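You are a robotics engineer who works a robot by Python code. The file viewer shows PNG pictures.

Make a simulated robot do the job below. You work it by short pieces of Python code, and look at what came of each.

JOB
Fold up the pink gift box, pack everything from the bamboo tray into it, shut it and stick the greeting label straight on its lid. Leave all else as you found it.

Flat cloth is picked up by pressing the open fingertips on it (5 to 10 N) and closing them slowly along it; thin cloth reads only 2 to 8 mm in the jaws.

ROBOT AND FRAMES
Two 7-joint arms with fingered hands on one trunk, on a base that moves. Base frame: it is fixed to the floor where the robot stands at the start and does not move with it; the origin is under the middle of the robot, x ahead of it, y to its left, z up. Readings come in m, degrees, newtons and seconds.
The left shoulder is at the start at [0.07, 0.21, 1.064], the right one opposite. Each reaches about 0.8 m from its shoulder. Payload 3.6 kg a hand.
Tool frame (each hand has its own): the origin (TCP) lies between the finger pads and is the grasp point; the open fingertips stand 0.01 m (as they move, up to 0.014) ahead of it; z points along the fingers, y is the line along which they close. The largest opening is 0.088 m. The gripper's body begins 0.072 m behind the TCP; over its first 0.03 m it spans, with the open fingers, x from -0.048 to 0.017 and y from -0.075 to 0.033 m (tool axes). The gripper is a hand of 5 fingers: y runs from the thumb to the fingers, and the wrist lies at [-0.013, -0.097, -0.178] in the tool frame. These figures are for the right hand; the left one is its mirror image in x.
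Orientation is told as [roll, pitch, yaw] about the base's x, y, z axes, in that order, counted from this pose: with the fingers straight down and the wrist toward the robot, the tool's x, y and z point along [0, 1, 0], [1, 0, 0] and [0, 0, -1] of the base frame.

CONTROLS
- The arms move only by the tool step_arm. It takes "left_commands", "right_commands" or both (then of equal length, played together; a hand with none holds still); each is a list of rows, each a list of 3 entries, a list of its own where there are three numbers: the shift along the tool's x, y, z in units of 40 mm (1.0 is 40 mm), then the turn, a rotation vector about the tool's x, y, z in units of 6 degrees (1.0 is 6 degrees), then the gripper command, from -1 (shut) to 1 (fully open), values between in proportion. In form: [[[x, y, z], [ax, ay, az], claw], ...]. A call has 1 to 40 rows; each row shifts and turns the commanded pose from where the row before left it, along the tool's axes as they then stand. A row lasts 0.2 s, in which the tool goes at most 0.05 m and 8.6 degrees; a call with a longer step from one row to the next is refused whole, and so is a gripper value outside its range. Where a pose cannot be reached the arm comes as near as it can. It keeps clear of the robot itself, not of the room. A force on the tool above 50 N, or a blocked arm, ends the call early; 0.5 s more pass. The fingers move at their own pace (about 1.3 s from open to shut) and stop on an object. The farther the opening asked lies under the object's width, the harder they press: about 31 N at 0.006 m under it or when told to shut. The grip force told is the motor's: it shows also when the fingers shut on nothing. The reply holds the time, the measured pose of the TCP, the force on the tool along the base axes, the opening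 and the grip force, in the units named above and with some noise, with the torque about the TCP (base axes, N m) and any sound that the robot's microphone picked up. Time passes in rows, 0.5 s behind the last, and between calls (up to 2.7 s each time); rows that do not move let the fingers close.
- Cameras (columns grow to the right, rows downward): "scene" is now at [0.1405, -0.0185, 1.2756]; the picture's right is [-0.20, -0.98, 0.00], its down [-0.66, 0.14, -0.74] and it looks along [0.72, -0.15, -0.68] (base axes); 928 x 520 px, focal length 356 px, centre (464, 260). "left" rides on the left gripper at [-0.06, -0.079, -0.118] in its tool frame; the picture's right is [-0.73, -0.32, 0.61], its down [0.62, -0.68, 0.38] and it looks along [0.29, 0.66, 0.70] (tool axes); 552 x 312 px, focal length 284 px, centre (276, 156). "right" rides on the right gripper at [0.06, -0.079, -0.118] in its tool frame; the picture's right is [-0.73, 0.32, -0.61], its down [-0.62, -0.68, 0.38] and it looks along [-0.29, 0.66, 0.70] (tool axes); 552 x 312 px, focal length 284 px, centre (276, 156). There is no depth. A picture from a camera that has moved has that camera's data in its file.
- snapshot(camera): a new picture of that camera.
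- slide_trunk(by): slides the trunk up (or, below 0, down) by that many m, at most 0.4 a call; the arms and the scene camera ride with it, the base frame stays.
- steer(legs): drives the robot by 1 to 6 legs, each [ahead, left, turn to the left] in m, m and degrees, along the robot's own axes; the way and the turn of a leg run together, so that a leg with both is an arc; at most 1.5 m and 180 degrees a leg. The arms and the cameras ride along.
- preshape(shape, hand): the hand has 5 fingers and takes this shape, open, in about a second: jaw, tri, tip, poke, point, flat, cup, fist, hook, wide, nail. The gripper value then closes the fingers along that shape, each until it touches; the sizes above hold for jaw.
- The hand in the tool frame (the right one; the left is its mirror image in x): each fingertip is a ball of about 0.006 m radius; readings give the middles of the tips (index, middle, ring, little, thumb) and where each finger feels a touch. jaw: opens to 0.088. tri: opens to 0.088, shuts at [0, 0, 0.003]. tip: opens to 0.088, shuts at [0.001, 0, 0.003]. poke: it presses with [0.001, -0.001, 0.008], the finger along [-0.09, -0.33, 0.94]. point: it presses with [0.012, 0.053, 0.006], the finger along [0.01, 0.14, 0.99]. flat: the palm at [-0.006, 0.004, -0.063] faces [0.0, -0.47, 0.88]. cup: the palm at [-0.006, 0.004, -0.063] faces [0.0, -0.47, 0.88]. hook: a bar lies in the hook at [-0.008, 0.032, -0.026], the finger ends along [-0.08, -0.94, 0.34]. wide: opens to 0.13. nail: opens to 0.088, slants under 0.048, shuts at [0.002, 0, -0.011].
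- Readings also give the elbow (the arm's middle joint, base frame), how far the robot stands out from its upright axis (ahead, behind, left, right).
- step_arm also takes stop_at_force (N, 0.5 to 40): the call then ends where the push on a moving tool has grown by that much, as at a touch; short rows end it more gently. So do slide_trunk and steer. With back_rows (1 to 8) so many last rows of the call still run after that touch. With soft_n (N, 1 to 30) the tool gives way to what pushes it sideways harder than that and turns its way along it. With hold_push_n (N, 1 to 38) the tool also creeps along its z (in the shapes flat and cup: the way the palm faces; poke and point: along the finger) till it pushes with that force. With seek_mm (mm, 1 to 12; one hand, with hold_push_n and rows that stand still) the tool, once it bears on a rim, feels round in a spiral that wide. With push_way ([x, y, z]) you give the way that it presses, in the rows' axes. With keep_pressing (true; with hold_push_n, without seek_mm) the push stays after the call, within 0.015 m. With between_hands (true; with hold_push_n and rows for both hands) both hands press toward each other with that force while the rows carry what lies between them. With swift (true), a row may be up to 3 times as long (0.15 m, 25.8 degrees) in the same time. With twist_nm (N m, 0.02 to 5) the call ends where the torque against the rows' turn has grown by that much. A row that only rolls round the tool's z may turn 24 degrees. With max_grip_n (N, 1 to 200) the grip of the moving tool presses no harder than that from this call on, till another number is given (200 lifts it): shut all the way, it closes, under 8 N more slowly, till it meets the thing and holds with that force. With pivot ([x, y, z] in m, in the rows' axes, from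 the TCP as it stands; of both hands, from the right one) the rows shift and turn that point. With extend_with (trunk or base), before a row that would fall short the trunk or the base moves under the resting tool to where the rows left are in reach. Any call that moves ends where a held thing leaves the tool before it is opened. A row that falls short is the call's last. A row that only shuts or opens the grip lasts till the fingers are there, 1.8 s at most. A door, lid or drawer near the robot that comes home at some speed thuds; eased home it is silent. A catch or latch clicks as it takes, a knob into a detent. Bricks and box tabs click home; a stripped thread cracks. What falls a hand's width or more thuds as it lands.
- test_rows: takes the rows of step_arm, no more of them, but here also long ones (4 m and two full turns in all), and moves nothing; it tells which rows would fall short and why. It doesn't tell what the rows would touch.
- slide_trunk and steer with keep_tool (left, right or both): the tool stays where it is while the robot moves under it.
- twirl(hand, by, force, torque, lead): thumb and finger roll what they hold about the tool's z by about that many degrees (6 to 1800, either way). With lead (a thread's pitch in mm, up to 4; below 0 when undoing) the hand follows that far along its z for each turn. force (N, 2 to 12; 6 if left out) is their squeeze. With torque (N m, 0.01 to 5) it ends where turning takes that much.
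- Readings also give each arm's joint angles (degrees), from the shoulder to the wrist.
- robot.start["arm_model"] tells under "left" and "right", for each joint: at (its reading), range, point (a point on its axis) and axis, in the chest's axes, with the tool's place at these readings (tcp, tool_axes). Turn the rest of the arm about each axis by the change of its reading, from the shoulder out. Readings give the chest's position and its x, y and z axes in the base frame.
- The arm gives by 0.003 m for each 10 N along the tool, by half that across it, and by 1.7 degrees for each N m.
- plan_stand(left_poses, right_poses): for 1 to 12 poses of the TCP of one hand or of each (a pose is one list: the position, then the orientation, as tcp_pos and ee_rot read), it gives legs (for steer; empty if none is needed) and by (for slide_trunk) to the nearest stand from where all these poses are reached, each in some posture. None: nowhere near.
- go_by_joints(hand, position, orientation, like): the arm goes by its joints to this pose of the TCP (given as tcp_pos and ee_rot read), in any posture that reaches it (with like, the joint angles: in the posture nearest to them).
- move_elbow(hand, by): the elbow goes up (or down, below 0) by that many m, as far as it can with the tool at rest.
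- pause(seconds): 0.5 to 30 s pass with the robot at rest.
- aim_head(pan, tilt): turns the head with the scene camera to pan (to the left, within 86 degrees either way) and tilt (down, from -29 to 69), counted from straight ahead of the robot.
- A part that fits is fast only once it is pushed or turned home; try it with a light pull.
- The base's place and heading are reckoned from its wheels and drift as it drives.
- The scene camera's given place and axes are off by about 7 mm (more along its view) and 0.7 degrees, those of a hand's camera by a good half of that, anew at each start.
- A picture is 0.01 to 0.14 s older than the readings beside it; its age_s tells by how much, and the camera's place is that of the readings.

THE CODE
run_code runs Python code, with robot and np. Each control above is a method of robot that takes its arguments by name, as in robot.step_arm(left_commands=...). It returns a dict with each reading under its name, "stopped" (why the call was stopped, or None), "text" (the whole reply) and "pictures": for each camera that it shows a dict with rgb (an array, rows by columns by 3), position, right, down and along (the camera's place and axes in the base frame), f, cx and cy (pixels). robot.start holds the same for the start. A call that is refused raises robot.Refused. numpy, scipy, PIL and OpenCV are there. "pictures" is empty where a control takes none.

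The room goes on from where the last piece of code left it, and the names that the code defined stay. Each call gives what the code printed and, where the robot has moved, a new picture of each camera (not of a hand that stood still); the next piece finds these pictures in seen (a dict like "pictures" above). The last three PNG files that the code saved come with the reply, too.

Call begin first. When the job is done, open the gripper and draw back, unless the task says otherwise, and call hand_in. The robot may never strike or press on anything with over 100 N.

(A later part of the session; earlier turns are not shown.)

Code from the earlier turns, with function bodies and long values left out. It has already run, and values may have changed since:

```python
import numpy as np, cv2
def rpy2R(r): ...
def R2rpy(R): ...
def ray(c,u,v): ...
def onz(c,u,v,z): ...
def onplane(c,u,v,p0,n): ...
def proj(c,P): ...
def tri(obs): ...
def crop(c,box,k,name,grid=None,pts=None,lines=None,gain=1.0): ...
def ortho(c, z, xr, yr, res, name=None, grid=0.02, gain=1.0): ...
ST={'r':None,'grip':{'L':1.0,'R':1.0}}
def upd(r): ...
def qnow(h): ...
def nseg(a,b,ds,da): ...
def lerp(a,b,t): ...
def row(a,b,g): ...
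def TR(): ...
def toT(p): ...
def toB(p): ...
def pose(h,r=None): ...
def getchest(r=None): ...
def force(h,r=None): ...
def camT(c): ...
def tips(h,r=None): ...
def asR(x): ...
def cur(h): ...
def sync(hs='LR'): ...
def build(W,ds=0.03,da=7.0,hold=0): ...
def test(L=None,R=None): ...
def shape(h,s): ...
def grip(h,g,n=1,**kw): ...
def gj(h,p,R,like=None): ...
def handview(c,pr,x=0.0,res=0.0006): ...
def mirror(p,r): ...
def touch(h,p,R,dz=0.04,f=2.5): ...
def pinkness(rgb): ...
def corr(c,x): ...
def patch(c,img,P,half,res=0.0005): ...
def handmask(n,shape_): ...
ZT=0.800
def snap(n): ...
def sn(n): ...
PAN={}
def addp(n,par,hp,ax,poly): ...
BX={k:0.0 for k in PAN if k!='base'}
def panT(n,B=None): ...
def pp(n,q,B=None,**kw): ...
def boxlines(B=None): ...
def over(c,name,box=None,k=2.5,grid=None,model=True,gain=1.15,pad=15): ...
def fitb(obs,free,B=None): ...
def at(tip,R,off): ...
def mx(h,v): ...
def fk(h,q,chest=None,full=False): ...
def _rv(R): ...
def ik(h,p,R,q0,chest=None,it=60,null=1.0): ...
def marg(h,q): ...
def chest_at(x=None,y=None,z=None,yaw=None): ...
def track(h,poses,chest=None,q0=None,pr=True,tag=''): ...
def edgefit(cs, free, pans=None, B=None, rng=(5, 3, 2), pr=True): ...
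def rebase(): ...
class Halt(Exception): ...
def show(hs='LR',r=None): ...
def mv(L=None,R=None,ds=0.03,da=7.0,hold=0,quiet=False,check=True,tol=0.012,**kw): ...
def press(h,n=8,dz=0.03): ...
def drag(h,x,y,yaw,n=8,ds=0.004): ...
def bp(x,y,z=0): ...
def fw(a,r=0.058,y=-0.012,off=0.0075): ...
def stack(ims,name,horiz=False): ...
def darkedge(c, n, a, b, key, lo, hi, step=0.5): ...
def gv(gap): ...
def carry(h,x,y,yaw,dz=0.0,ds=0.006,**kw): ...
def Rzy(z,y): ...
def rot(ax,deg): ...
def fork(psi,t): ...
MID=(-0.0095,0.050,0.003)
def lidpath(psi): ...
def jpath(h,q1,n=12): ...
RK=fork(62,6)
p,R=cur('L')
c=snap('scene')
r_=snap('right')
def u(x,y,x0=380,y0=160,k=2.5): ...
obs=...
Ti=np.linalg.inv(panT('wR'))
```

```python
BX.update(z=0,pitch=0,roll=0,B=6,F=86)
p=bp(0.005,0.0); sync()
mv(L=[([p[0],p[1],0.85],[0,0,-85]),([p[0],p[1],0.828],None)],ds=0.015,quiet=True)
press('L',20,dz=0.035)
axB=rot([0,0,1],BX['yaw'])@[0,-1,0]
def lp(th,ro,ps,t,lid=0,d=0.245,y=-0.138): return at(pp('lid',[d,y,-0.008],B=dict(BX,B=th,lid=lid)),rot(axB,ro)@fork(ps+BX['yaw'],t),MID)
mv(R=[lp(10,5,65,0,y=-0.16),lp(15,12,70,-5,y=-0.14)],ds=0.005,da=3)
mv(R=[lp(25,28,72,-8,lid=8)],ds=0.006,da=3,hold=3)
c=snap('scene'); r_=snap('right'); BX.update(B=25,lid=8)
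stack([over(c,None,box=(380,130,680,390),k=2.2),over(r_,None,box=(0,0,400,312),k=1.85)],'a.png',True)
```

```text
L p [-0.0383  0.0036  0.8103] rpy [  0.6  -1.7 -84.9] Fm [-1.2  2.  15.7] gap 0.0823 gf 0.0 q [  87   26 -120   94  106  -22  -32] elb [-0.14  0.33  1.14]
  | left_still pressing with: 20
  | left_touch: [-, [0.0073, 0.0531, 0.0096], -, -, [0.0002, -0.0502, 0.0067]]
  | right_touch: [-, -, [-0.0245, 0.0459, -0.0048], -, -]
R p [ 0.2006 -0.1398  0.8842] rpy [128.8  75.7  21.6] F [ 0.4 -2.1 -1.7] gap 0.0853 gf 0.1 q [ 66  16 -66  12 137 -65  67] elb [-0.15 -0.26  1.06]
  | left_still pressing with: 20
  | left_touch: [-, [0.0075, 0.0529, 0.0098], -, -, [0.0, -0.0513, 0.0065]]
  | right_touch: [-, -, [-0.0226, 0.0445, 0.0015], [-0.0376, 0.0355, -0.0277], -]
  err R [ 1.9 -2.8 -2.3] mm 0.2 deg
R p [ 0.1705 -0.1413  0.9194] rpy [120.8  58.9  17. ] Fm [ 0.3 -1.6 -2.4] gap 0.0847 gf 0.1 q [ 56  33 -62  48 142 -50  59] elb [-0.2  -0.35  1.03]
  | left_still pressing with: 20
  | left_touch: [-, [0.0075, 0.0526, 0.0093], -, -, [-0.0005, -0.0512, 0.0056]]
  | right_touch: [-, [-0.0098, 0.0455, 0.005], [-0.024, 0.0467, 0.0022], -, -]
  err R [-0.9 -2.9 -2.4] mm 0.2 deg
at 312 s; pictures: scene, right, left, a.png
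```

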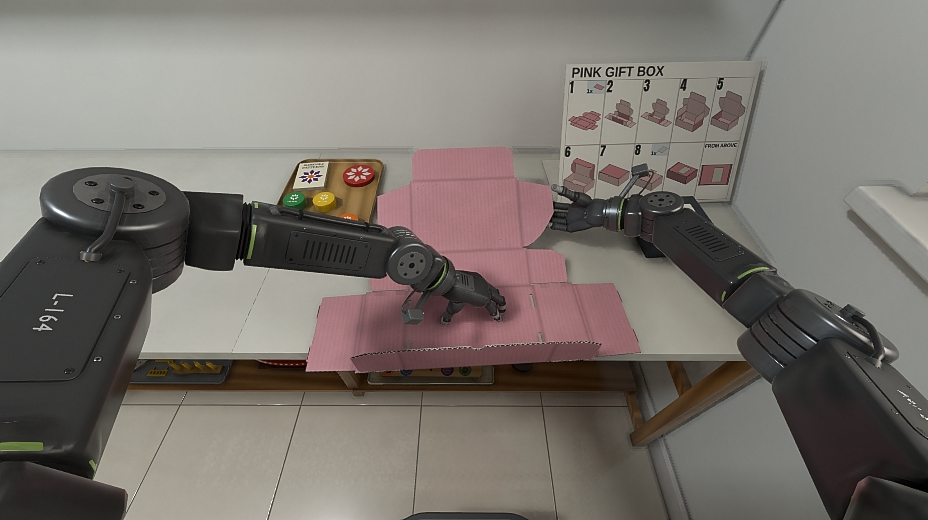

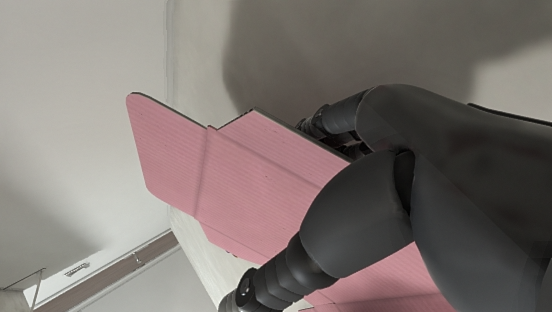

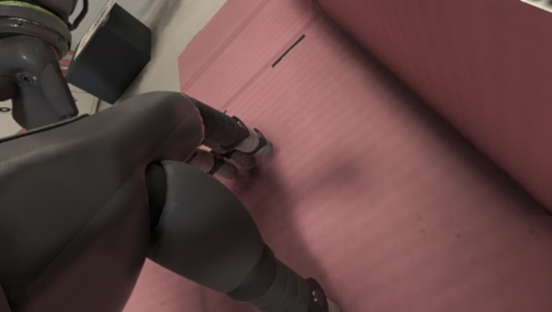

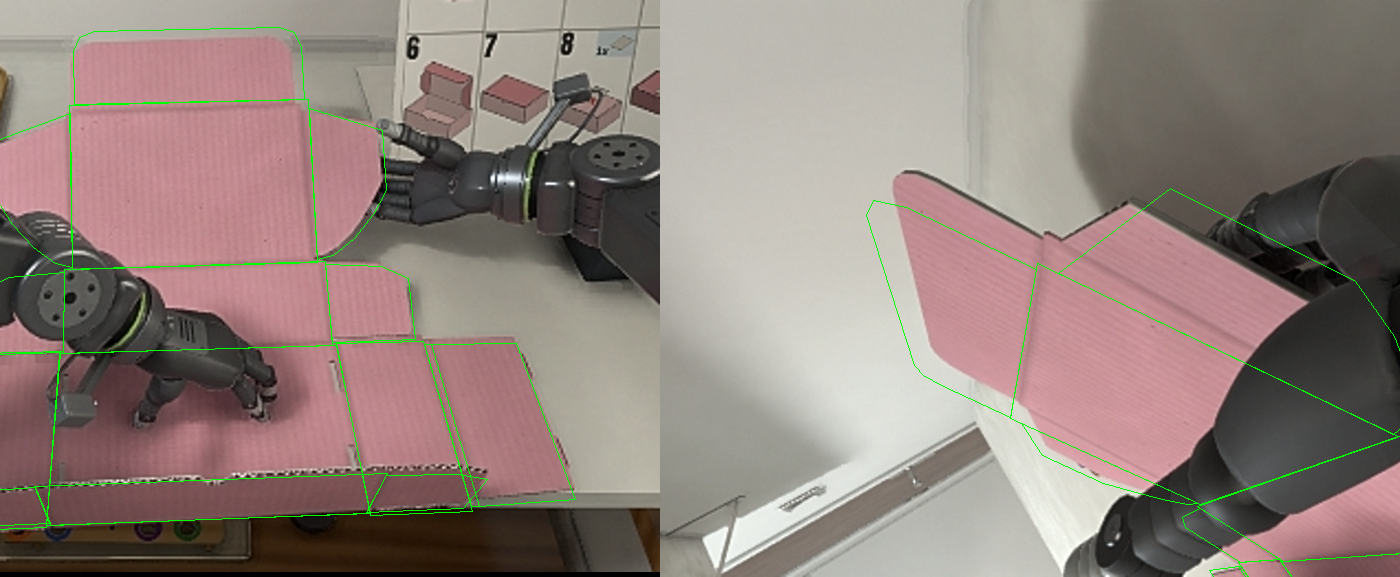

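```python
BX.update(wR=10,lid=5)
edgefit([c,r_],['x','y','yaw','B','lid','wR'],pans=['lid','tuck','wR','beR','iR','oR','iL','oL'],rng=(8,4,2))
axB=rot([0,0,1],BX['yaw'])@[0,-1,0]
mv(R=[lp(35,38,76,-8,lid=10),lp(45,48,80,-8,lid=10),lp(60,60,84,-8,lid=10)],ds=0.008,da=3,hold=3)
c=snap('scene'); r_=snap('right'); BX.update(B=60,lid=8)
edgefit([c,r_],['B','lid','wR'],pans=['lid','tuck','wR','wL','beR'],rng=(10,6,3,2))
stack([over(c,None,box=(350,60,680,390),k=1.75),over(r_,None,box=(0,0,400,312),k=1.85)],'a.png',True)
```

```text
{'x': -0.0427, 'y': 0.0014, 'yaw': 3.6, 'B': 21.3, 'lid': 8.5, 'wR': 17.8} n 192 med 0.34
R p [ 0.0853 -0.1412  0.9788] rpy [100.5  28.9  12.7] Fm [ 1.5 -0.9 -1.5] gap 0.0853 gf 0.1 q [ 44  47 -49  78 140 -45  34] elb [-0.27 -0.41  1.02]
  | left_still pressing with: 20
  | left_touch: [-, [0.0064, 0.0524, 0.0088], -, -, [0.0002, -0.0501, 0.0058]]
  | right_touch: [-, [-0.0101, 0.0452, 0.0045], -, [-0.0377, 0.0324, -0.0312], -]
{'B': 58.4, 'lid': 7.7, 'wR': 12.4} n 149 med 0.49
at 315 s; pictures: scene, right, a.png
```

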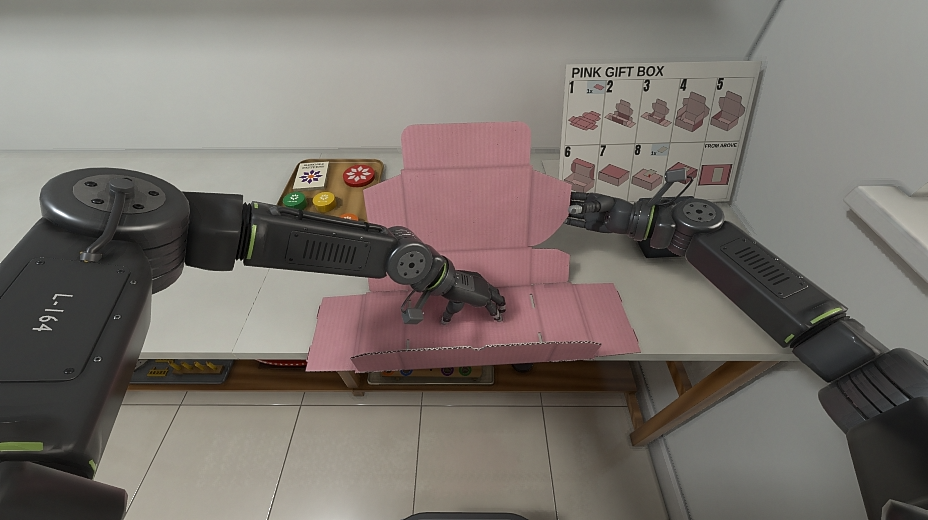

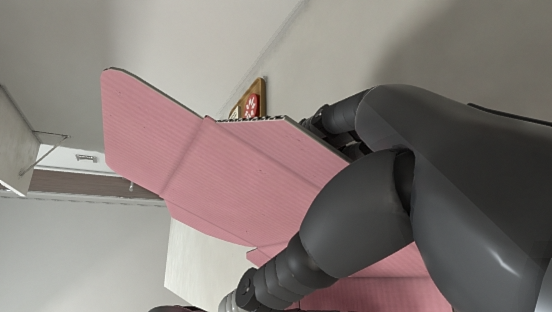

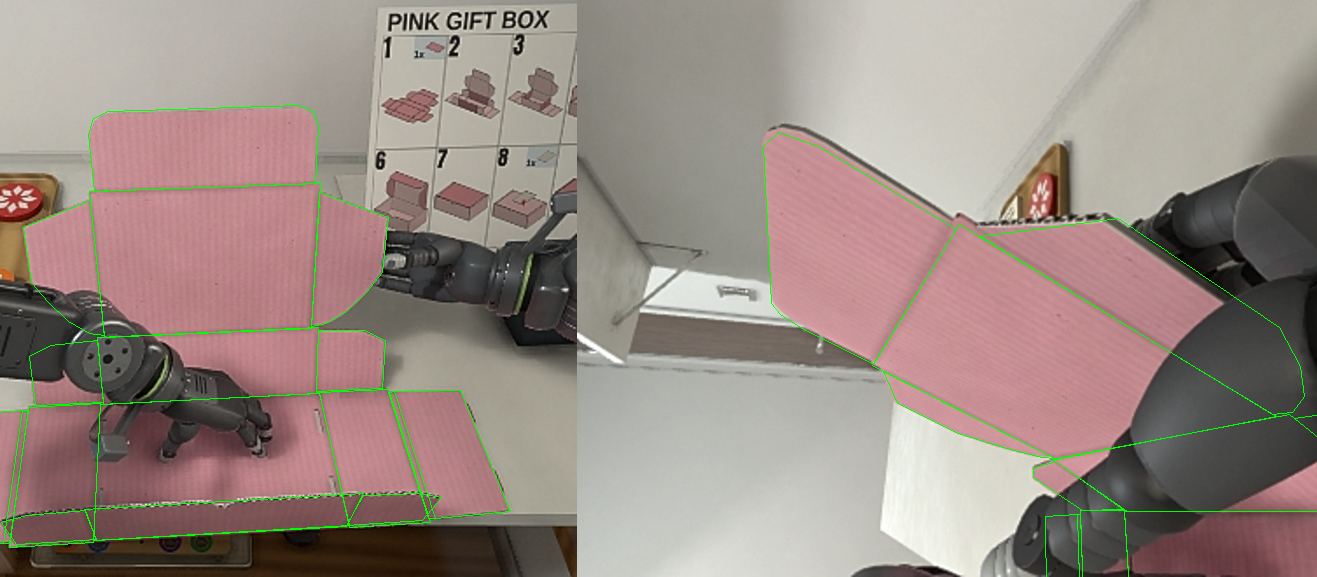

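```python
mv(R=[lp(75,72,86,-8,lid=9),lp(89,82,88,-8,lid=9)],ds=0.008,da=3,hold=3)
mv(R=[lp(75,72,86,-8,lid=5),lp(60,60,84,-8,lid=2),lp(45,50,82,-8,lid=0)],ds=0.01,da=4,hold=3)
c=snap('scene'); r_=snap('right'); BX.update(B=50,lid=0,wR=2)
edgefit([c,r_],['B','lid','wR'],pans=['lid','tuck','wR','wL','beR'],rng=(14,8,3,2))
stack([over(c,None,box=(350,60,680,390),k=1.75),over(r_,None,box=(0,0,400,312),k=1.85)],'a.png',True)
```

```text
R p [-0.0033 -0.1469  0.9809] rpy [93.1  7.8 11.6] Fm [ 1.7  0.1 -0.3] gap 0.0854 gf 0.1 q [ 20  53 -31  97 142 -41   9] elb [-0.34 -0.44  0.99]
  | left_still pressing with: 20
  | left_touch: [-, [0.0069, 0.0528, 0.0092], -, -, [-0.003, -0.0534, 0.0076]]
  | right_touch: [-, -, [-0.0233, 0.0465, 0.0027], [-0.038, 0.0345, -0.0301], -]
  err R [ 1.4 -2.2 -2.7] mm 0.2 deg
R p [ 0.1385 -0.1383  0.9486] rpy [104.6  38.4  14.2] Fm [ 0.1 -0.   0.1] gap 0.0854 gf 0.0 q [ 50  35 -48  55 135 -56  39] elb [-0.22 -0.36  1.02]
  | left_still pressing with: 20
  | left_touch: [-, [0.0065, 0.0532, 0.008], -, -, [-0.0023, -0.0531, 0.0071]]
  err R [ 2.5 -1.6 -2.3] mm 0.4 deg
{'B': 49.2, 'lid': 0.5, 'wR': 5.5} n 154 med 0.46
at 324 s; pictures: scene, right, left, a.png
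```

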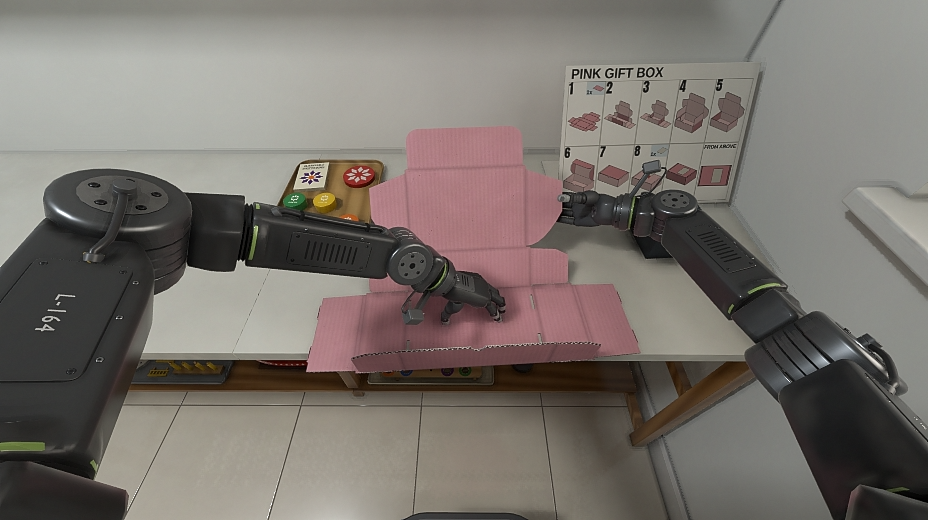

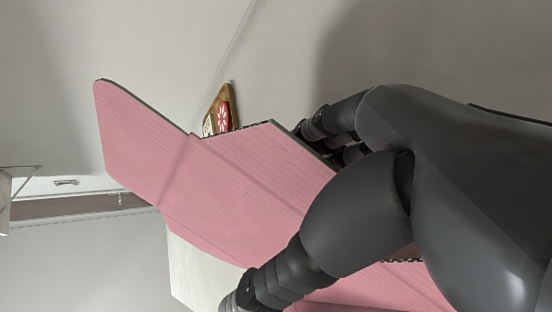

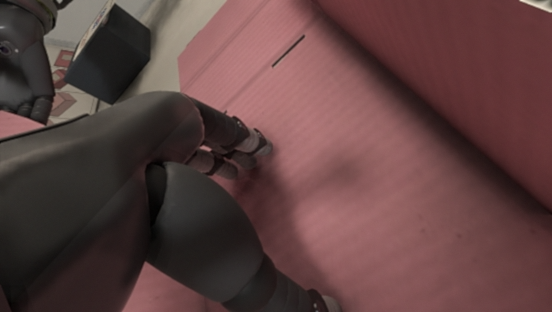

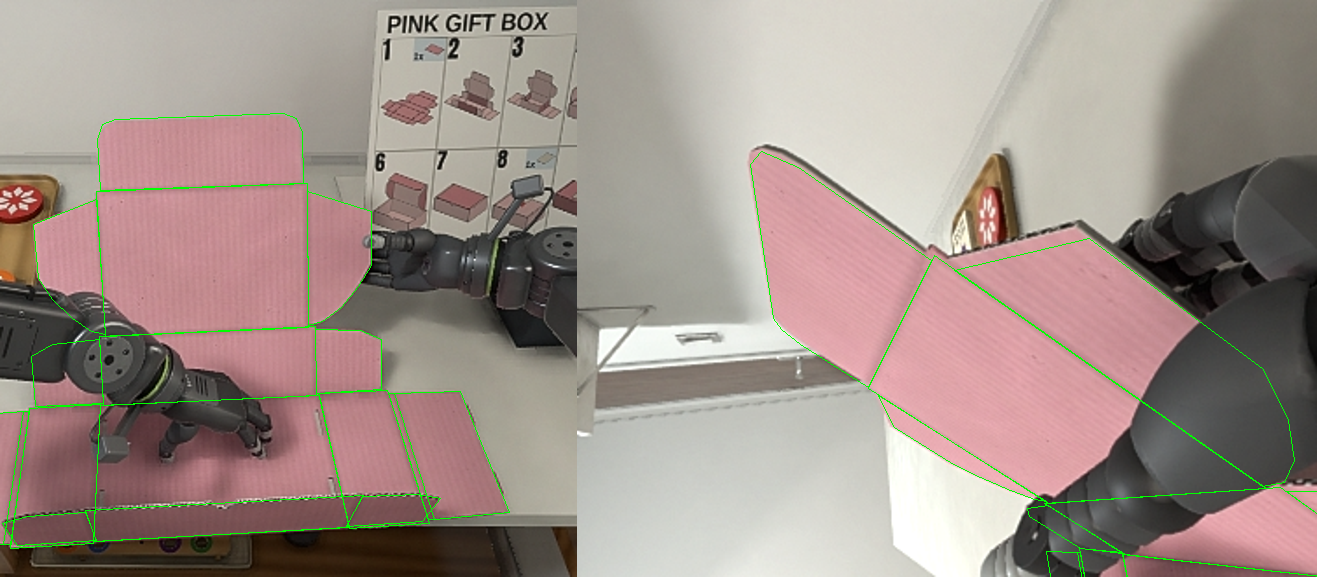

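```python
def lift(h,dz=0.03):
    sync(h); p,R=pose(h); mv(**{h:[(p+[0,0,dz],None)]},ds=0.01,quiet=True,tol=0.02); sync(h)
lift('L',0.035)
p=bp(-0.016,0.222)
mv(L=[(bp(-0.005,0.1,0.05),[0,0,-85]),([p[0],p[1],0.84],[0,0,-85]),([p[0],p[1],0.822],None)],ds=0.02,quiet=True)
press('L',24)
sync('R')
mv(R=[lp(60,60,84,-8,lid=3,d=0.255),lp(75,72,86,-8,lid=6,d=0.255),lp(90,82,88,-8,lid=8,d=0.255),lp(105,90,90,-8,lid=8,d=0.258)],ds=0.01,da=4,hold=3)
c=snap('scene'); r_=snap('right'); l=snap('left'); BX.update(B=103,lid=8,wR=12)
edgefit([c,r_,l],['B','lid','wR'],pans=['lid','tuck','wR','wL','beR','beL'],rng=(14,8,3,2))
stack([over(c,None,box=(300,60,680,390),k=1.75),over(r_,None,box=(0,0,400,312),k=1.85)],'a.png',True)
```

```text
err L [ -2.6   0.4 -11.2] mm 1.7 deg
L p [-0.0738  0.2213  0.81  ] rpy [  0.6  -1.5 -84.7] Fm [-0.7  3.4 16.4] gap 0.0807 gf 0.1 q [  83   63 -115  104  119  -36  -68] elb [-0.27  0.48  1.14]
  | left_still pressing with: 24
  | left_touch: [-, [0.007, 0.0512, 0.0088], -, -, [0.0001, -0.0515, 0.0062]]
R p [-0.0536 -0.1479  0.9832] rpy [90.   0.2 11.6] Fm [ 2.  -0.8 -0.4] gap 0.0863 gf 0.0 q [  6  55 -19 108 142 -39   2] elb [-0.38 -0.44  0.98]
  | left_still pressing with: 24
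  | left_touch: [-, [0.0073, 0.0528, 0.0096], -, -, [-0.0034, -0.0537, 0.0074]]
  | right_touch: [-, -, -, [-0.0374, 0.0412, -0.0128], -]
{'B': 104.6, 'lid': 3.3, 'wR': 17.9} n 142 med 0.47
at 341 s; pictures: scene, right, left, a.png
```

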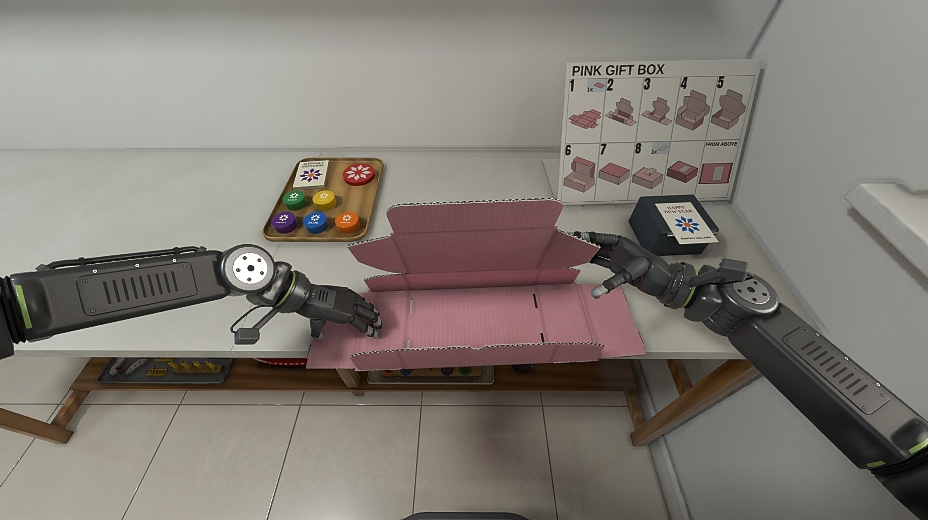

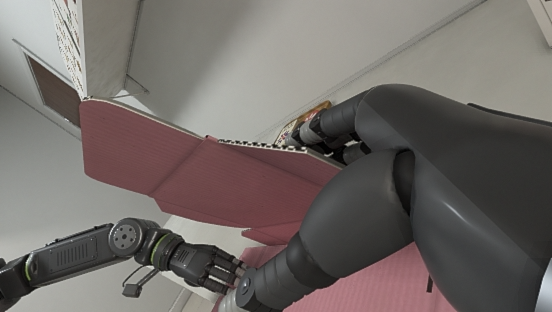

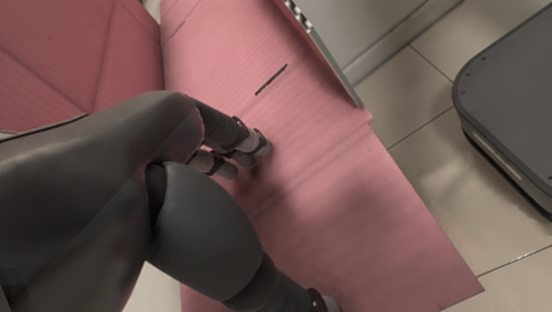

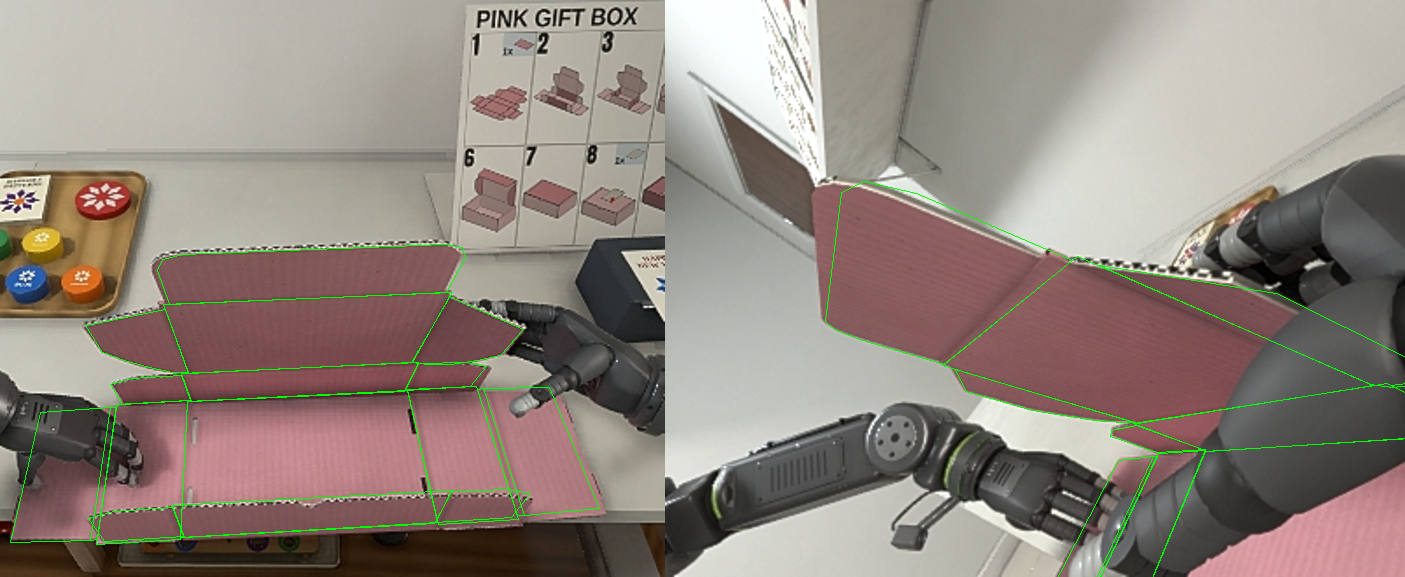

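```python
mv(R=[lp(115,98,90,-8,lid=8,d=0.252),lp(126,105,90,-8,lid=8,d=0.25)],ds=0.007,da=3,hold=4)
c1=snap('scene'); r1=snap('right'); BX.update(B=125,lid=4,wR=15); a1=over(c1,None,box=(300,160,680,390),k=1.9)
mv(R=[lp(110,95,90,-8,lid=5,d=0.255),lp(90,85,88,-8,lid=2,d=0.255),lp(72,75,86,-8,lid=0,d=0.255)],ds=0.01,da=4,hold=3)
c=snap('scene'); r_=snap('right'); l=snap('left'); BX.update(B=88,lid=0,wR=5)
edgefit([c,r_,l],['x','y','yaw','B','lid','wR'],pans=['lid','tuck','wR','wL','beR','beL','iR','iL','oR'],rng=(14,8,3,2))
stack([a1,over(c,None,box=(300,130,680,390),k=1.9)],'a.png',True)
```

```text
R p [-0.1087 -0.1522  0.9355] rpy [ 87.7 -15.1  11.7] Fm [ 1.  -0.3  0.8] gap 0.0863 gf 0.0 q [-10  43  -6 107 142 -50 -22] elb [-0.44 -0.41  0.94]
  | left_still pressing with: 24
  | left_touch: [-, [0.0068, 0.0534, 0.0089], -, -, [-0.0037, -0.0527, 0.0062]]
  | right_touch: [-, -, -, [-0.0371, 0.0375, -0.0125], -]
R p [ 0.0632 -0.1412  0.9894] rpy [95.8 14.1 11.9] Fm [ 0.1 -0.1 -0.1] gap 0.0863 gf 0.1 q [ 33  44 -33  83 133 -48  23] elb [-0.28 -0.4   0.98]
  | left_still pressing with: 24
  | left_touch: [-, [0.0067, 0.0525, 0.0095], -, -, [-0.004, -0.0531, 0.0057]]
{'x': -0.0476, 'y': -0.0004, 'yaw': 2.3, 'B': 86.9, 'lid': 0.8, 'wR': 4.5} n 251 med 0.51
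at 351 s; pictures: scene, right, a.png
```

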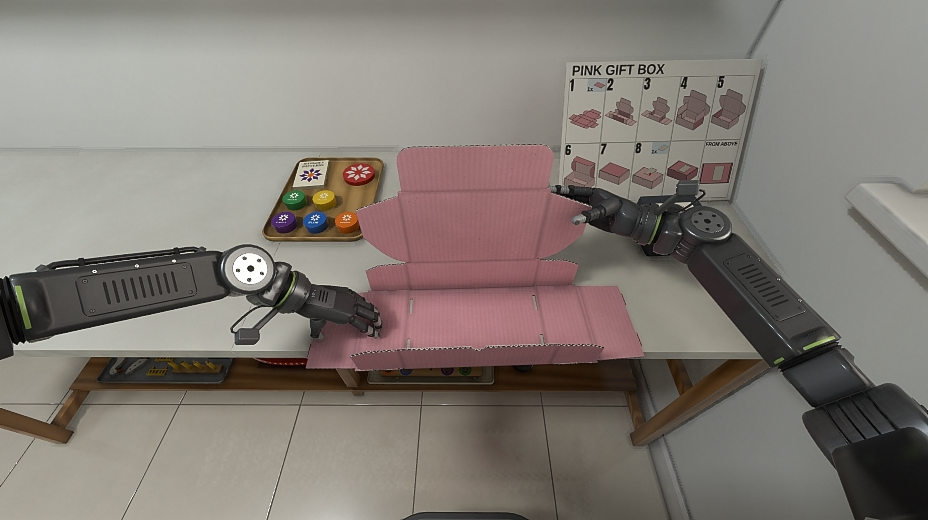

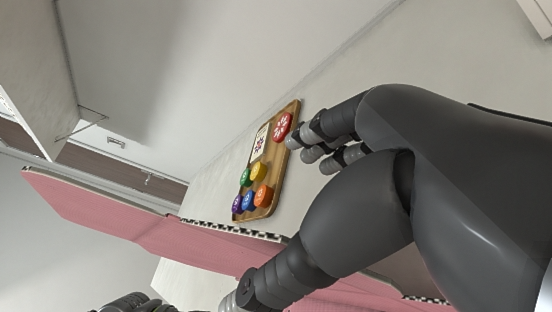

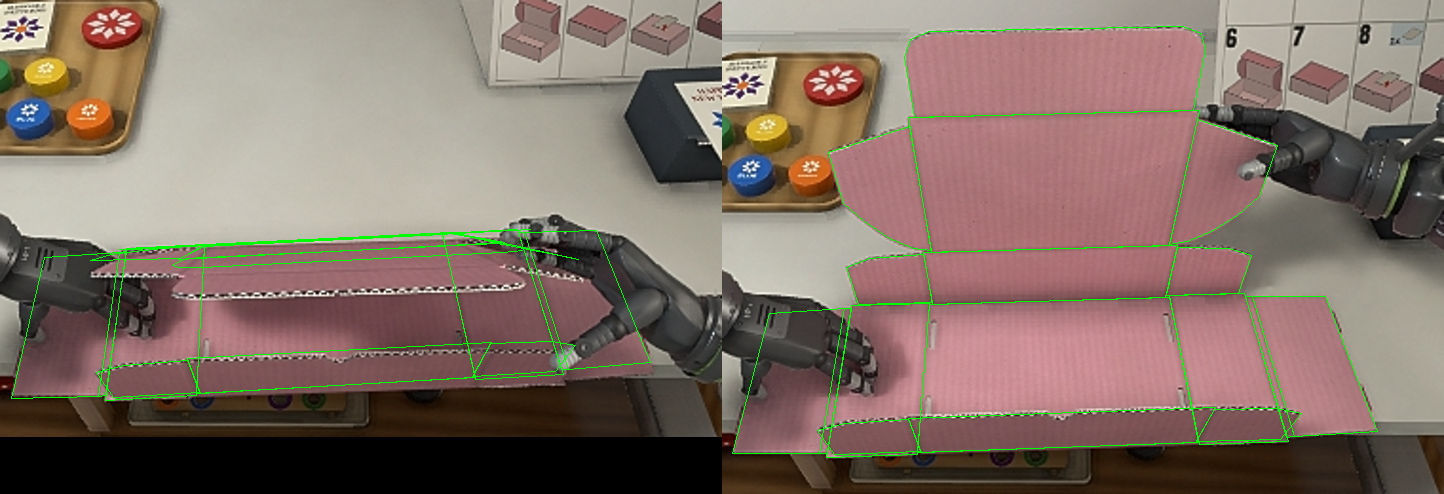

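```python
lib8 = r'''
def handcaps(shape,gap=0.088):
    kn=[(0.005,0.022,-0.06),(-0.009,0.026,-0.056),(-0.023,0.022,-0.058),(-0.036,0.015,-0.064)]
    C=[('wrist',(-0.013,-0.097,-0.178),(-0.013,-0.07,-0.145),0.04),('flange',(-0.013,-0.06,-0.132),(-0.013,-0.052,-0.121),0.032),
       ('cam',(0.063,-0.087,-0.126),(0.063,-0.087,-0.126),0.021),('cam',(0.01,-0.06,-0.125),(0.06,-0.085,-0.125),0.009)]
    for k,b in zip(kn,(0.002,-0.008,-0.02,-0.03)):
        m=tuple((np.array(k)+[b,-0.035,-0.092])/2); C+=[('palm',(b,-0.035,-0.092),m,0.014),('palm',m,k,0.0095)]
    tb=(0.003,-0.028,-0.075); nm=['index','middle','ring','little']
    def chain(n,P,rs): 
        for a,b,r in zip(P[:-1],P[1:],rs): C.append((n,a,b,r))
    def curled(i): 
        k=kn[i]; chain(nm[i],[k,(k[0],0.022,k[2]+0.035),(k[0],0.0,k[2]+0.031),(k[0],-0.006,k[2]+0.012)],[0.007,0.0065,0.006])
    if shape in('jaw','wide','tip'):
        t=gap/2+0.006; f=gap/0.088
        for i,(k,tz) in enumerate(zip(kn,(0.002,0.003,0.0,-0.014))):
            if shape=='tip' and i>0: curled(i); continue
            if shape=='wide': tz-=0.011*min(1,max(0,(gap-0.088)/0.042))
            pip=(k[0],0.026+f*(0.007 if i==0 else 0.02),k[2]+0.038-f*(0.002 if i==0 else 0.012)-(0.006 if i==3 else 0))
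            chain(nm[i],[k,pip,(k[0],t,tz)],[0.007,0.0063])
        chain('thumb',[tb,(0.001,-0.024-0.016*f,-0.035),(0,-t,0.002-(0.011*min(1,max(0,(gap-0.088)/0.042))))],[0.012,0.0068])
    if shape=='point':
        chain('index',[kn[0],(0.009,0.044,-0.026),(0.0113,0.054,-0.001)],[0.007,0.006])
        for i in (1,2,3): curled(i)
        chain('thumb',[tb,(0.012,-0.018,-0.038),(0.015,0.011,-0.018),(0.0156,0.028,-0.02)],[0.012,0.0075,0.0065])
    if shape=='flat':
        for i,t in enumerate([(0.0084,0.0806,-0.0206),(-0.0088,0.0896,-0.0155),(-0.0283,0.0819,-0.0199),(-0.0465,0.0633,-0.0298)]): chain(nm[i],[kn[i],t],[0.0068])
        chain('thumb',[tb,(0.02,0.003,-0.055),(0.0337,0.0466,-0.0403)],[0.012,0.007])
    N=[];P=[];Rr=[]
    for n,a,b,r in C:
        a=np.array(a);b=np.array(b);k=max(1,int(np.linalg.norm(b-a)/0.005))
        for t in np.linspace(0,1,k+1): N.append(n);P.append(a+(b-a)*t);Rr.append(r)
    return np.array(N),np.array(P),np.array(Rr)
def polydist(Q,poly):
    a=poly[:,:2];b=np.roll(a,-1,0);d=b-a
    w=Q[:,None,:2]-a; t=np.clip((w*d).sum(-1)/(d*d).sum(-1),0,1)
    de=np.linalg.norm(w-t[...,None]*d,axis=-1).min(1)
    cr=d[:,0]*w[...,1]-d[:,1]*w[...,0]; ins=(cr>=0).all(1)|(cr<=0).all(1)
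    return np.hypot(np.where(ins,0,de),Q[:,2])
def clear(h,shape,p,R,B=None,gap=0.088,thr=0.006,other=None):
    N,P,Rr=handcaps(shape,gap); W=(P*([-1,1,1] if h=='L' else [1,1,1]))@asR(R).T+p; out=[]
    for n,Pn in PAN.items():
        Ti=np.linalg.inv(panT(n,B)); d=polydist(W@Ti[:3,:3].T+Ti[:3,3],Pn['poly'])-Rr-0.0015
        for part in set(N[d<thr]): out.append((round(d[N==part].min()*1000),str(part),n))
    d=np.where(W[:,0]>-0.102-Rr,W[:,2]-ZT-Rr,1)
    for part in set(N[d<thr]): out.append((round(d[N==part].min()*1000),str(part),'table'))
    if other is not None:
        h2,s2,p2,R2,g2=other; N2,P2,R2r=handcaps(s2,g2); W2=(P2*([-1,1,1] if h2=='L' else [1,1,1]))@asR(R2).T+p2
        D=np.linalg.norm(W[:,None]-W2[None],axis=-1)-Rr[:,None]-R2r[None]; i,j=np.unravel_index(D.argmin(),D.shape)
        if D.min()<0.03: out.append((round(D.min()*1000),str(N[i]),'other '+N2[j]))
    return ' '.join('%s/%s:%d'%(b,c,a) for a,b,c in sorted(out))
PT=(0.0113,0.054,-0.001)
def sg(s): return 1 if s=='L' else -1
def ori(s,yaw,pitch=0,roll=0):
    # given for the right hand, mirrored for the left; yaw counted from the box
    k=-sg(s); return rpy2R([roll*k,pitch,yaw*k+BX['yaw']])
def earpose(s,fb,a,r=0.055,z=0.045,off=0.0075,yaw=None,pitch=-25):
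    n=fb+'e'+s; x=(-1 if fb=='f' else 1)*(0.079+z)
    if yaw is None: yaw=np.interp(a,[0,127],[35,90]) if fb=='f' else np.interp(a,[0,40,127],[100,90,55])
    return at(pp(n,[x,sg(s)*(0.1205+r),-off],**{n:a}),ori(s,yaw,pitch),mx(s,PT))
'''
open('lib8.py','w').write(lib8); exec(lib8)
p,R=cur('R'); mv(R=[(p+[-0.01,-0.09,0.0],None),([-0.06,-0.28,0.99],[0,-10,60])],quiet=True)
shape('R','point')
for fb in 'fb':
    for a_ in (-15,0,30,60,90,110,130):
        w=earpose('R',fb,a_); print(fb,a_,clear('R','point',*w,B=dict(BX,**{fb+'eR':max(a_,0)}),other=('L','jaw',bp(0,0.055,0.008),ori('L',88),0.088)))
    track('R',[earpose('R',fb,a_) for a_ in (-15,0,30,60,90,110,130)],q0=qnow('R'))
```

```text
f -15 
f 0 index/feR:0
f 30 index/feR:0
f 60 index/feR:0
f 90 index/feR:0
f 110 index/feR:0
f 130 index/feR:0
 R score 10 ['10/j4', '12/j4', '23/j4', '34/j4', '26/j6', '19/j6', '17/j6'] q0 [-18  89 -40 134 115  21 -60] elb [-0.42 -0.51  1.13] [-0.31 -0.42  0.99]
b -15 
b 0 index/beR:0
b 30 index/beR:0
b 60 index/beR:0
b 90 index/beR:0
b 110 index/beR:0
b 130 index/beR:0
 R score -35 ['1/j5!36mm', '1/j5!29mm', '3/j6', '19/j5', '22/j5', '28/j5', '36/j5'] q0 [  74   32 -107   35  163  -80 -118] elb [-0.17 -0.34  1.08] [-0.29 -0.46  1.08]
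at 359 s; pictures: scene, right
```

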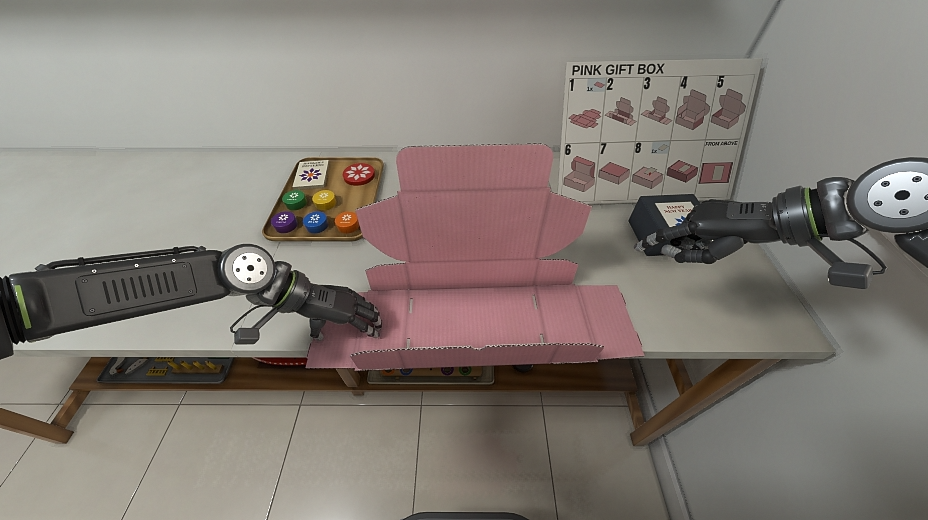

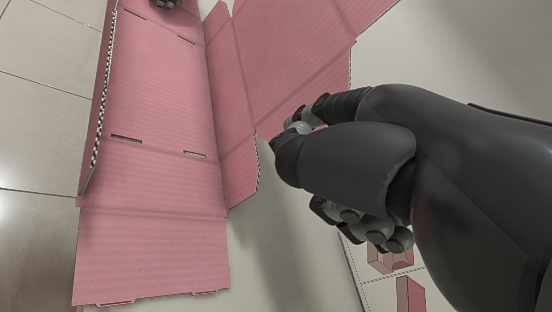

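```python
lift('L',0.035)
p=bp(0.005,0.05)
mv(L=[(bp(0.0,0.12,0.045),ori('L',88)),([p[0],p[1],0.84],None),([p[0],p[1],0.822],None)],ds=0.02,quiet=True)
press('L',18)
c=snap('scene'); r_=snap('right'); l=snap('left')
edgefit([c,r_],['x','y','yaw','B','lid','wR','wL'],pans=['lid','tuck','wR','wL','beR','beL','iR','iL','oR'],rng=(3,2))
print(darkedge(c,'F',(-0.157,-0.12),(-0.157,0.0),'F',72,105),darkedge(r_,'F',(-0.157,-0.12),(-0.157,0.12),'F',80,96),darkedge(l,'F',(-0.157,-0.12),(-0.157,0.04),'F',80,96))
for yaw in (70,80,88):
  for pitch in (-10,-25):
    for roll in (-15,0,15):
        def ep(a_): 
            return at(pp('beR',[0.079+0.045,-0.178,-0.0075],beR=a_),rot([0,1,0],roll)@ori('R',yaw,pitch),PT)
        b=track('R',[ep(-12),ep(0)],q0=qnow('R'),pr=False)
        print(yaw,pitch,roll,round(b[0]),clear('R','point',*ep(0)),'|',clear('R','point',*ep(-12)))
```

```text
err L [ -0.1   0.3 -11.8] mm 1.5 deg
L p [-0.0447  0.0482  0.8105] rpy [  0.3  -1.4 -85.9] Fm [-0.3  2.9 14.2] gap 0.0859 gf 0.0 q [  86   35 -117   99  107  -27  -38] elb [-0.17  0.37  1.13]
  | left_still pressing with: 18
  | left_touch: [-, [0.0077, 0.0527, 0.0089], -, -, [0.0006, -0.0518, 0.0056]]
{'x': -0.0475, 'y': -0.0012, 'yaw': 2.4, 'B': 86.6, 'lid': 1.7, 'wR': 4.8, 'wL': -2.5} n 217 med 0.23
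(87.0, 0.44) (84.4, 0.0) (0.0, 0.0)
70 -10 -15 24 index/beR:-7 thumb/beR:5 | thumb/beR:-2 index/beR:1
70 -10 0 19 index/beR:-3 thumb/beR:3 | thumb/beR:-1
70 -10 15 13 index/beR:0 thumb/beR:2 | thumb/beR:3
70 -25 -15 20 index/beR:-7 | index/beR:0 thumb/beR:1
70 -25 0 17 index/beR:-5 thumb/beR:6 | thumb/beR:1 index/beR:5
70 -25 15 12 index/beR:-1 thumb/beR:5 | thumb/beR:2
80 -10 -15 19 index/beR:-6 thumb/beR:4 | thumb/beR:2 index/beR:4
80 -10 0 15 index/beR:-1 thumb/beR:3 | thumb/beR:4
80 -10 15 3 index/beR:0 thumb/beR:3 | 
80 -25 -15 14 index/beR:-6 thumb/beR:6 | index/beR:4 thumb/beR:5
80 -25 0 9 index/beR:-2 thumb/beR:6 | 
80 -25 15 1 index/beR:0 thumb/beR:5 | 
88 -10 -15 17 index/beR:-4 thumb/beR:4 | thumb/beR:5 index/beR:6
88 -10 0 9 index/beR:0 thumb/beR:4 | 
88 -10 15 -12 index/beR:0 thumb/beR:5 | 
88 -25 -15 8 index/beR:-3 | 
88 -25 0 -1 index/beR:0 | 
88 -25 15 -25 index/beR:0 |
at 369 s; pictures: scene, right, left
```

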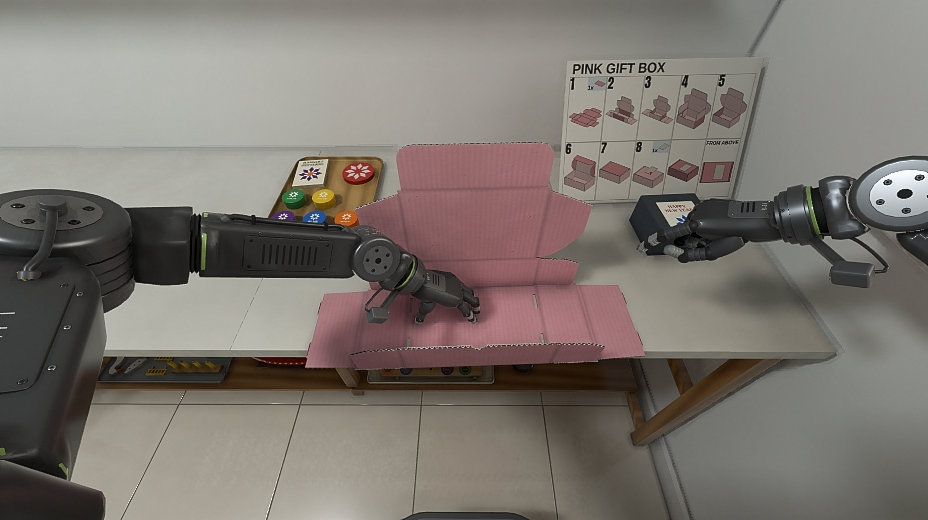

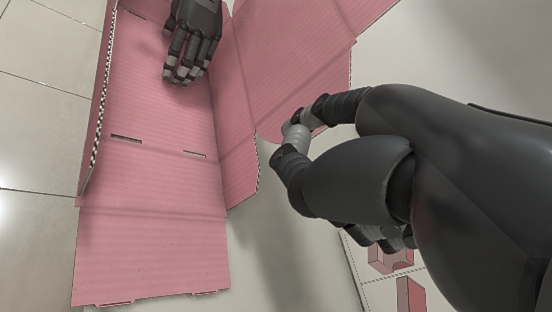

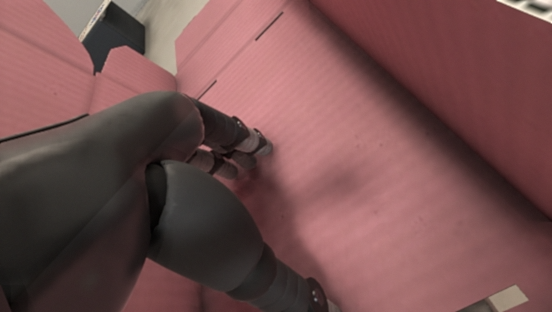

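```python
BX.update(F=87,wL=0); PT=tuple(ST['r']['right_fingertips'][0]); print(PT)
w=earpose('R','f',-18,yaw=45)
mv(R=[(w[0]+[0,-0.02,0.09],w[1]),w],ds=0.02,quiet=True)
mv(R=[earpose('R','f',a_,yaw=np.interp(a_,[0,127],[45,85])) for a_ in (0,15,30,45,60,75,90)],ds=0.006,da=4,hold=3)
mv(R=[earpose('R','f',a_,yaw=np.interp(a_,[0,127],[45,85])) for a_ in (105,118,130)],ds=0.006,da=4,hold=3)
c1=snap('scene')
mv(R=[earpose('R','f',a_,yaw=np.interp(a_,[0,127],[45,85])) for a_ in (110,90,70,55)],ds=0.01,da=5,hold=2,quiet=True)
c=snap('scene'); r_=snap('right')
BX['feR']=130; a1=over(c1,None,box=(470,270,660,380),k=3.5); BX['feR']=90
stack([a1,over(c,None,box=(470,270,660,380),k=3.5)],'a.png',True)
```

```text
(0.0124, 0.0525, 0.0004)
R p [-0.0665 -0.1796  0.8289] rpy [ -0.1 -24.9  75.9] Fm [-0.2 -1.   0. ] gap 0.0805 gf 0.1 q [  6  42 -10 102  98 -68 -68] elb [-0.38 -0.4   0.93]
  | left_still pressing with: 18
  | left_touch: [-, [0.0078, 0.0522, 0.0092], -, -, [-0.0037, -0.0511, 0.0072]]
  | right_touch: [[0.0144, 0.0567, 0.0045], -, -, -, -]
R p [-0.065  -0.1407  0.8272] rpy [ -0.  -25.   87.5] Fm [ 0.5 -0.9  0.1] gap 0.0 gf 0.1 q [ 18  44 -27  97 105 -69 -74] elb [-0.34 -0.4   0.95]
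  | left_still pressing with: 18
  | left_touch: [-, [0.0079, 0.0538, 0.0092], -, -, [-0.0032, -0.0505, 0.0074]]
  | right_touch: [[0.0166, 0.0588, 0.0023], -, -, -, -]
  err R [3.  1.  0.1] mm 0.2 deg
  err R [3.1 0.7 0.4] mm 0.3 deg
at 384 s; pictures: scene, right, left, a.png
```

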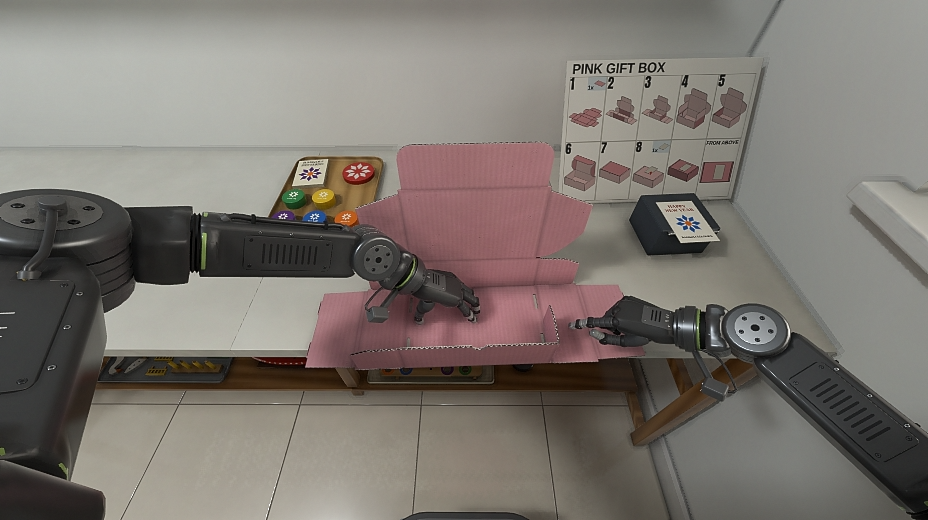

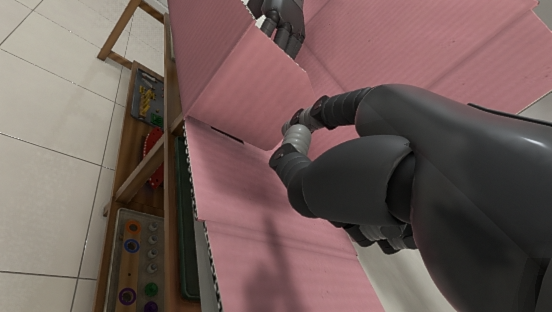

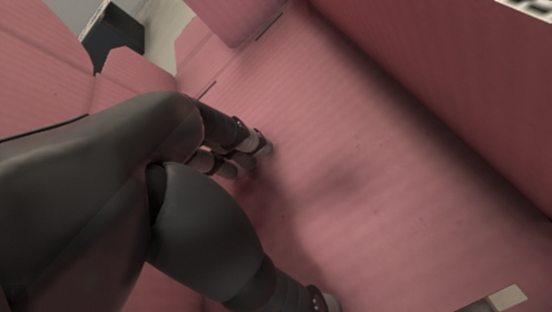

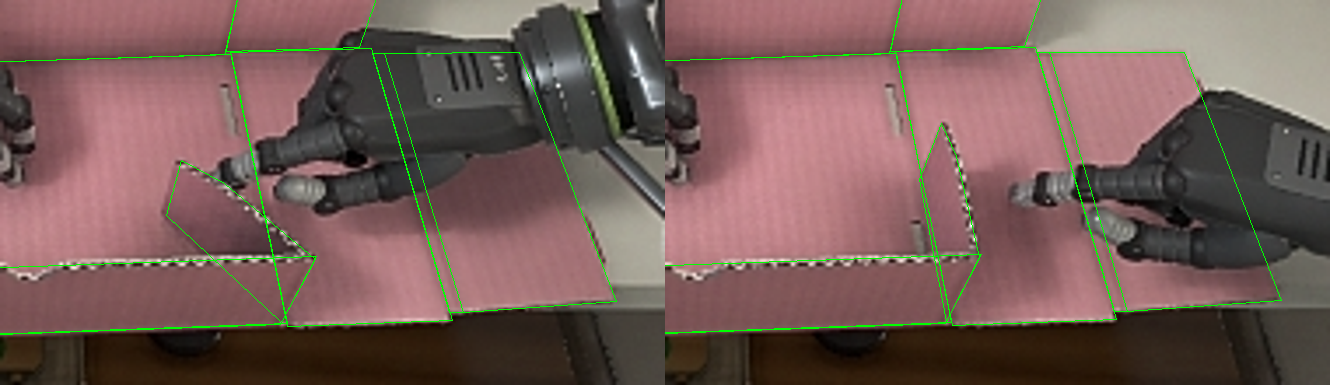

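```python
def bear(s,a_): return earpose(s,'b',a_,r=0.056,yaw=np.interp(a_,[0,40,127],[82,80,60]),pitch=np.interp(a_,[0,60],[-18,-25]))
def do_back(s,amax=131):
    h=s; k=sg(s)
    w=bear(s,-12)
    pre=[at(bp(0.03,k*0.225,0.05),w[1],mx(s,PT)),at(bp(0.10,k*0.222,0.047),w[1],mx(s,PT)),w]
    for x in pre: print(clear(h,'point',*x))
    for a_ in (0,30,60,90,110,130): print(a_,clear(h,'point',*bear(s,a_),B=dict(BX,**{'be'+s:a_})))
    mv(**{h:pre},ds=0.015,quiet=True)
    mv(**{h:[bear(s,a_) for a_ in (0,15,30,45,60,75,90,105,118,amax)]},ds=0.006,da=4,hold=3)
    c1=snap('scene')
    mv(**{h:[bear(s,a_) for a_ in (110,90,70,55)]},ds=0.01,da=5,hold=2,quiet=True)
    c=snap('scene'); box=(470,230,660,380) if s=='R' else (290,230,480,380)
    BX['be'+s]=amax; a1=over(c1,None,box=box,k=3.2); BX['be'+s]=90
    stack([a1,over(c,None,box=box,k=3.2)],'a.png',True)
sync('R'); do_back('R')
```

```text
thumb/beR:5
0 index/beR:0 thumb/beR:2
30 index/beR:1
60 index/beR:0
90 index/beR:0
110 index/beR:-1
130 index/beR:-1
R p [-0.0217 -0.1386  0.8282] rpy [ -0.1 -25.3  62.6] Fm [-0.5 -1.1  0.2] gap 0.0 gf 0.0 q [ 39  60 -65 103 114 -24 -60] elb [-0.31 -0.45  1.03]
  | left_still pressing with: 18
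  | left_touch: [-, [0.0073, 0.0526, 0.0088], -, -, [-0.0005, -0.0516, 0.0058]]
  | right_touch: [[0.0089, 0.0592, 0.0038], -, -, -, -]
at 400 s; pictures: scene, right, left, a.png
```

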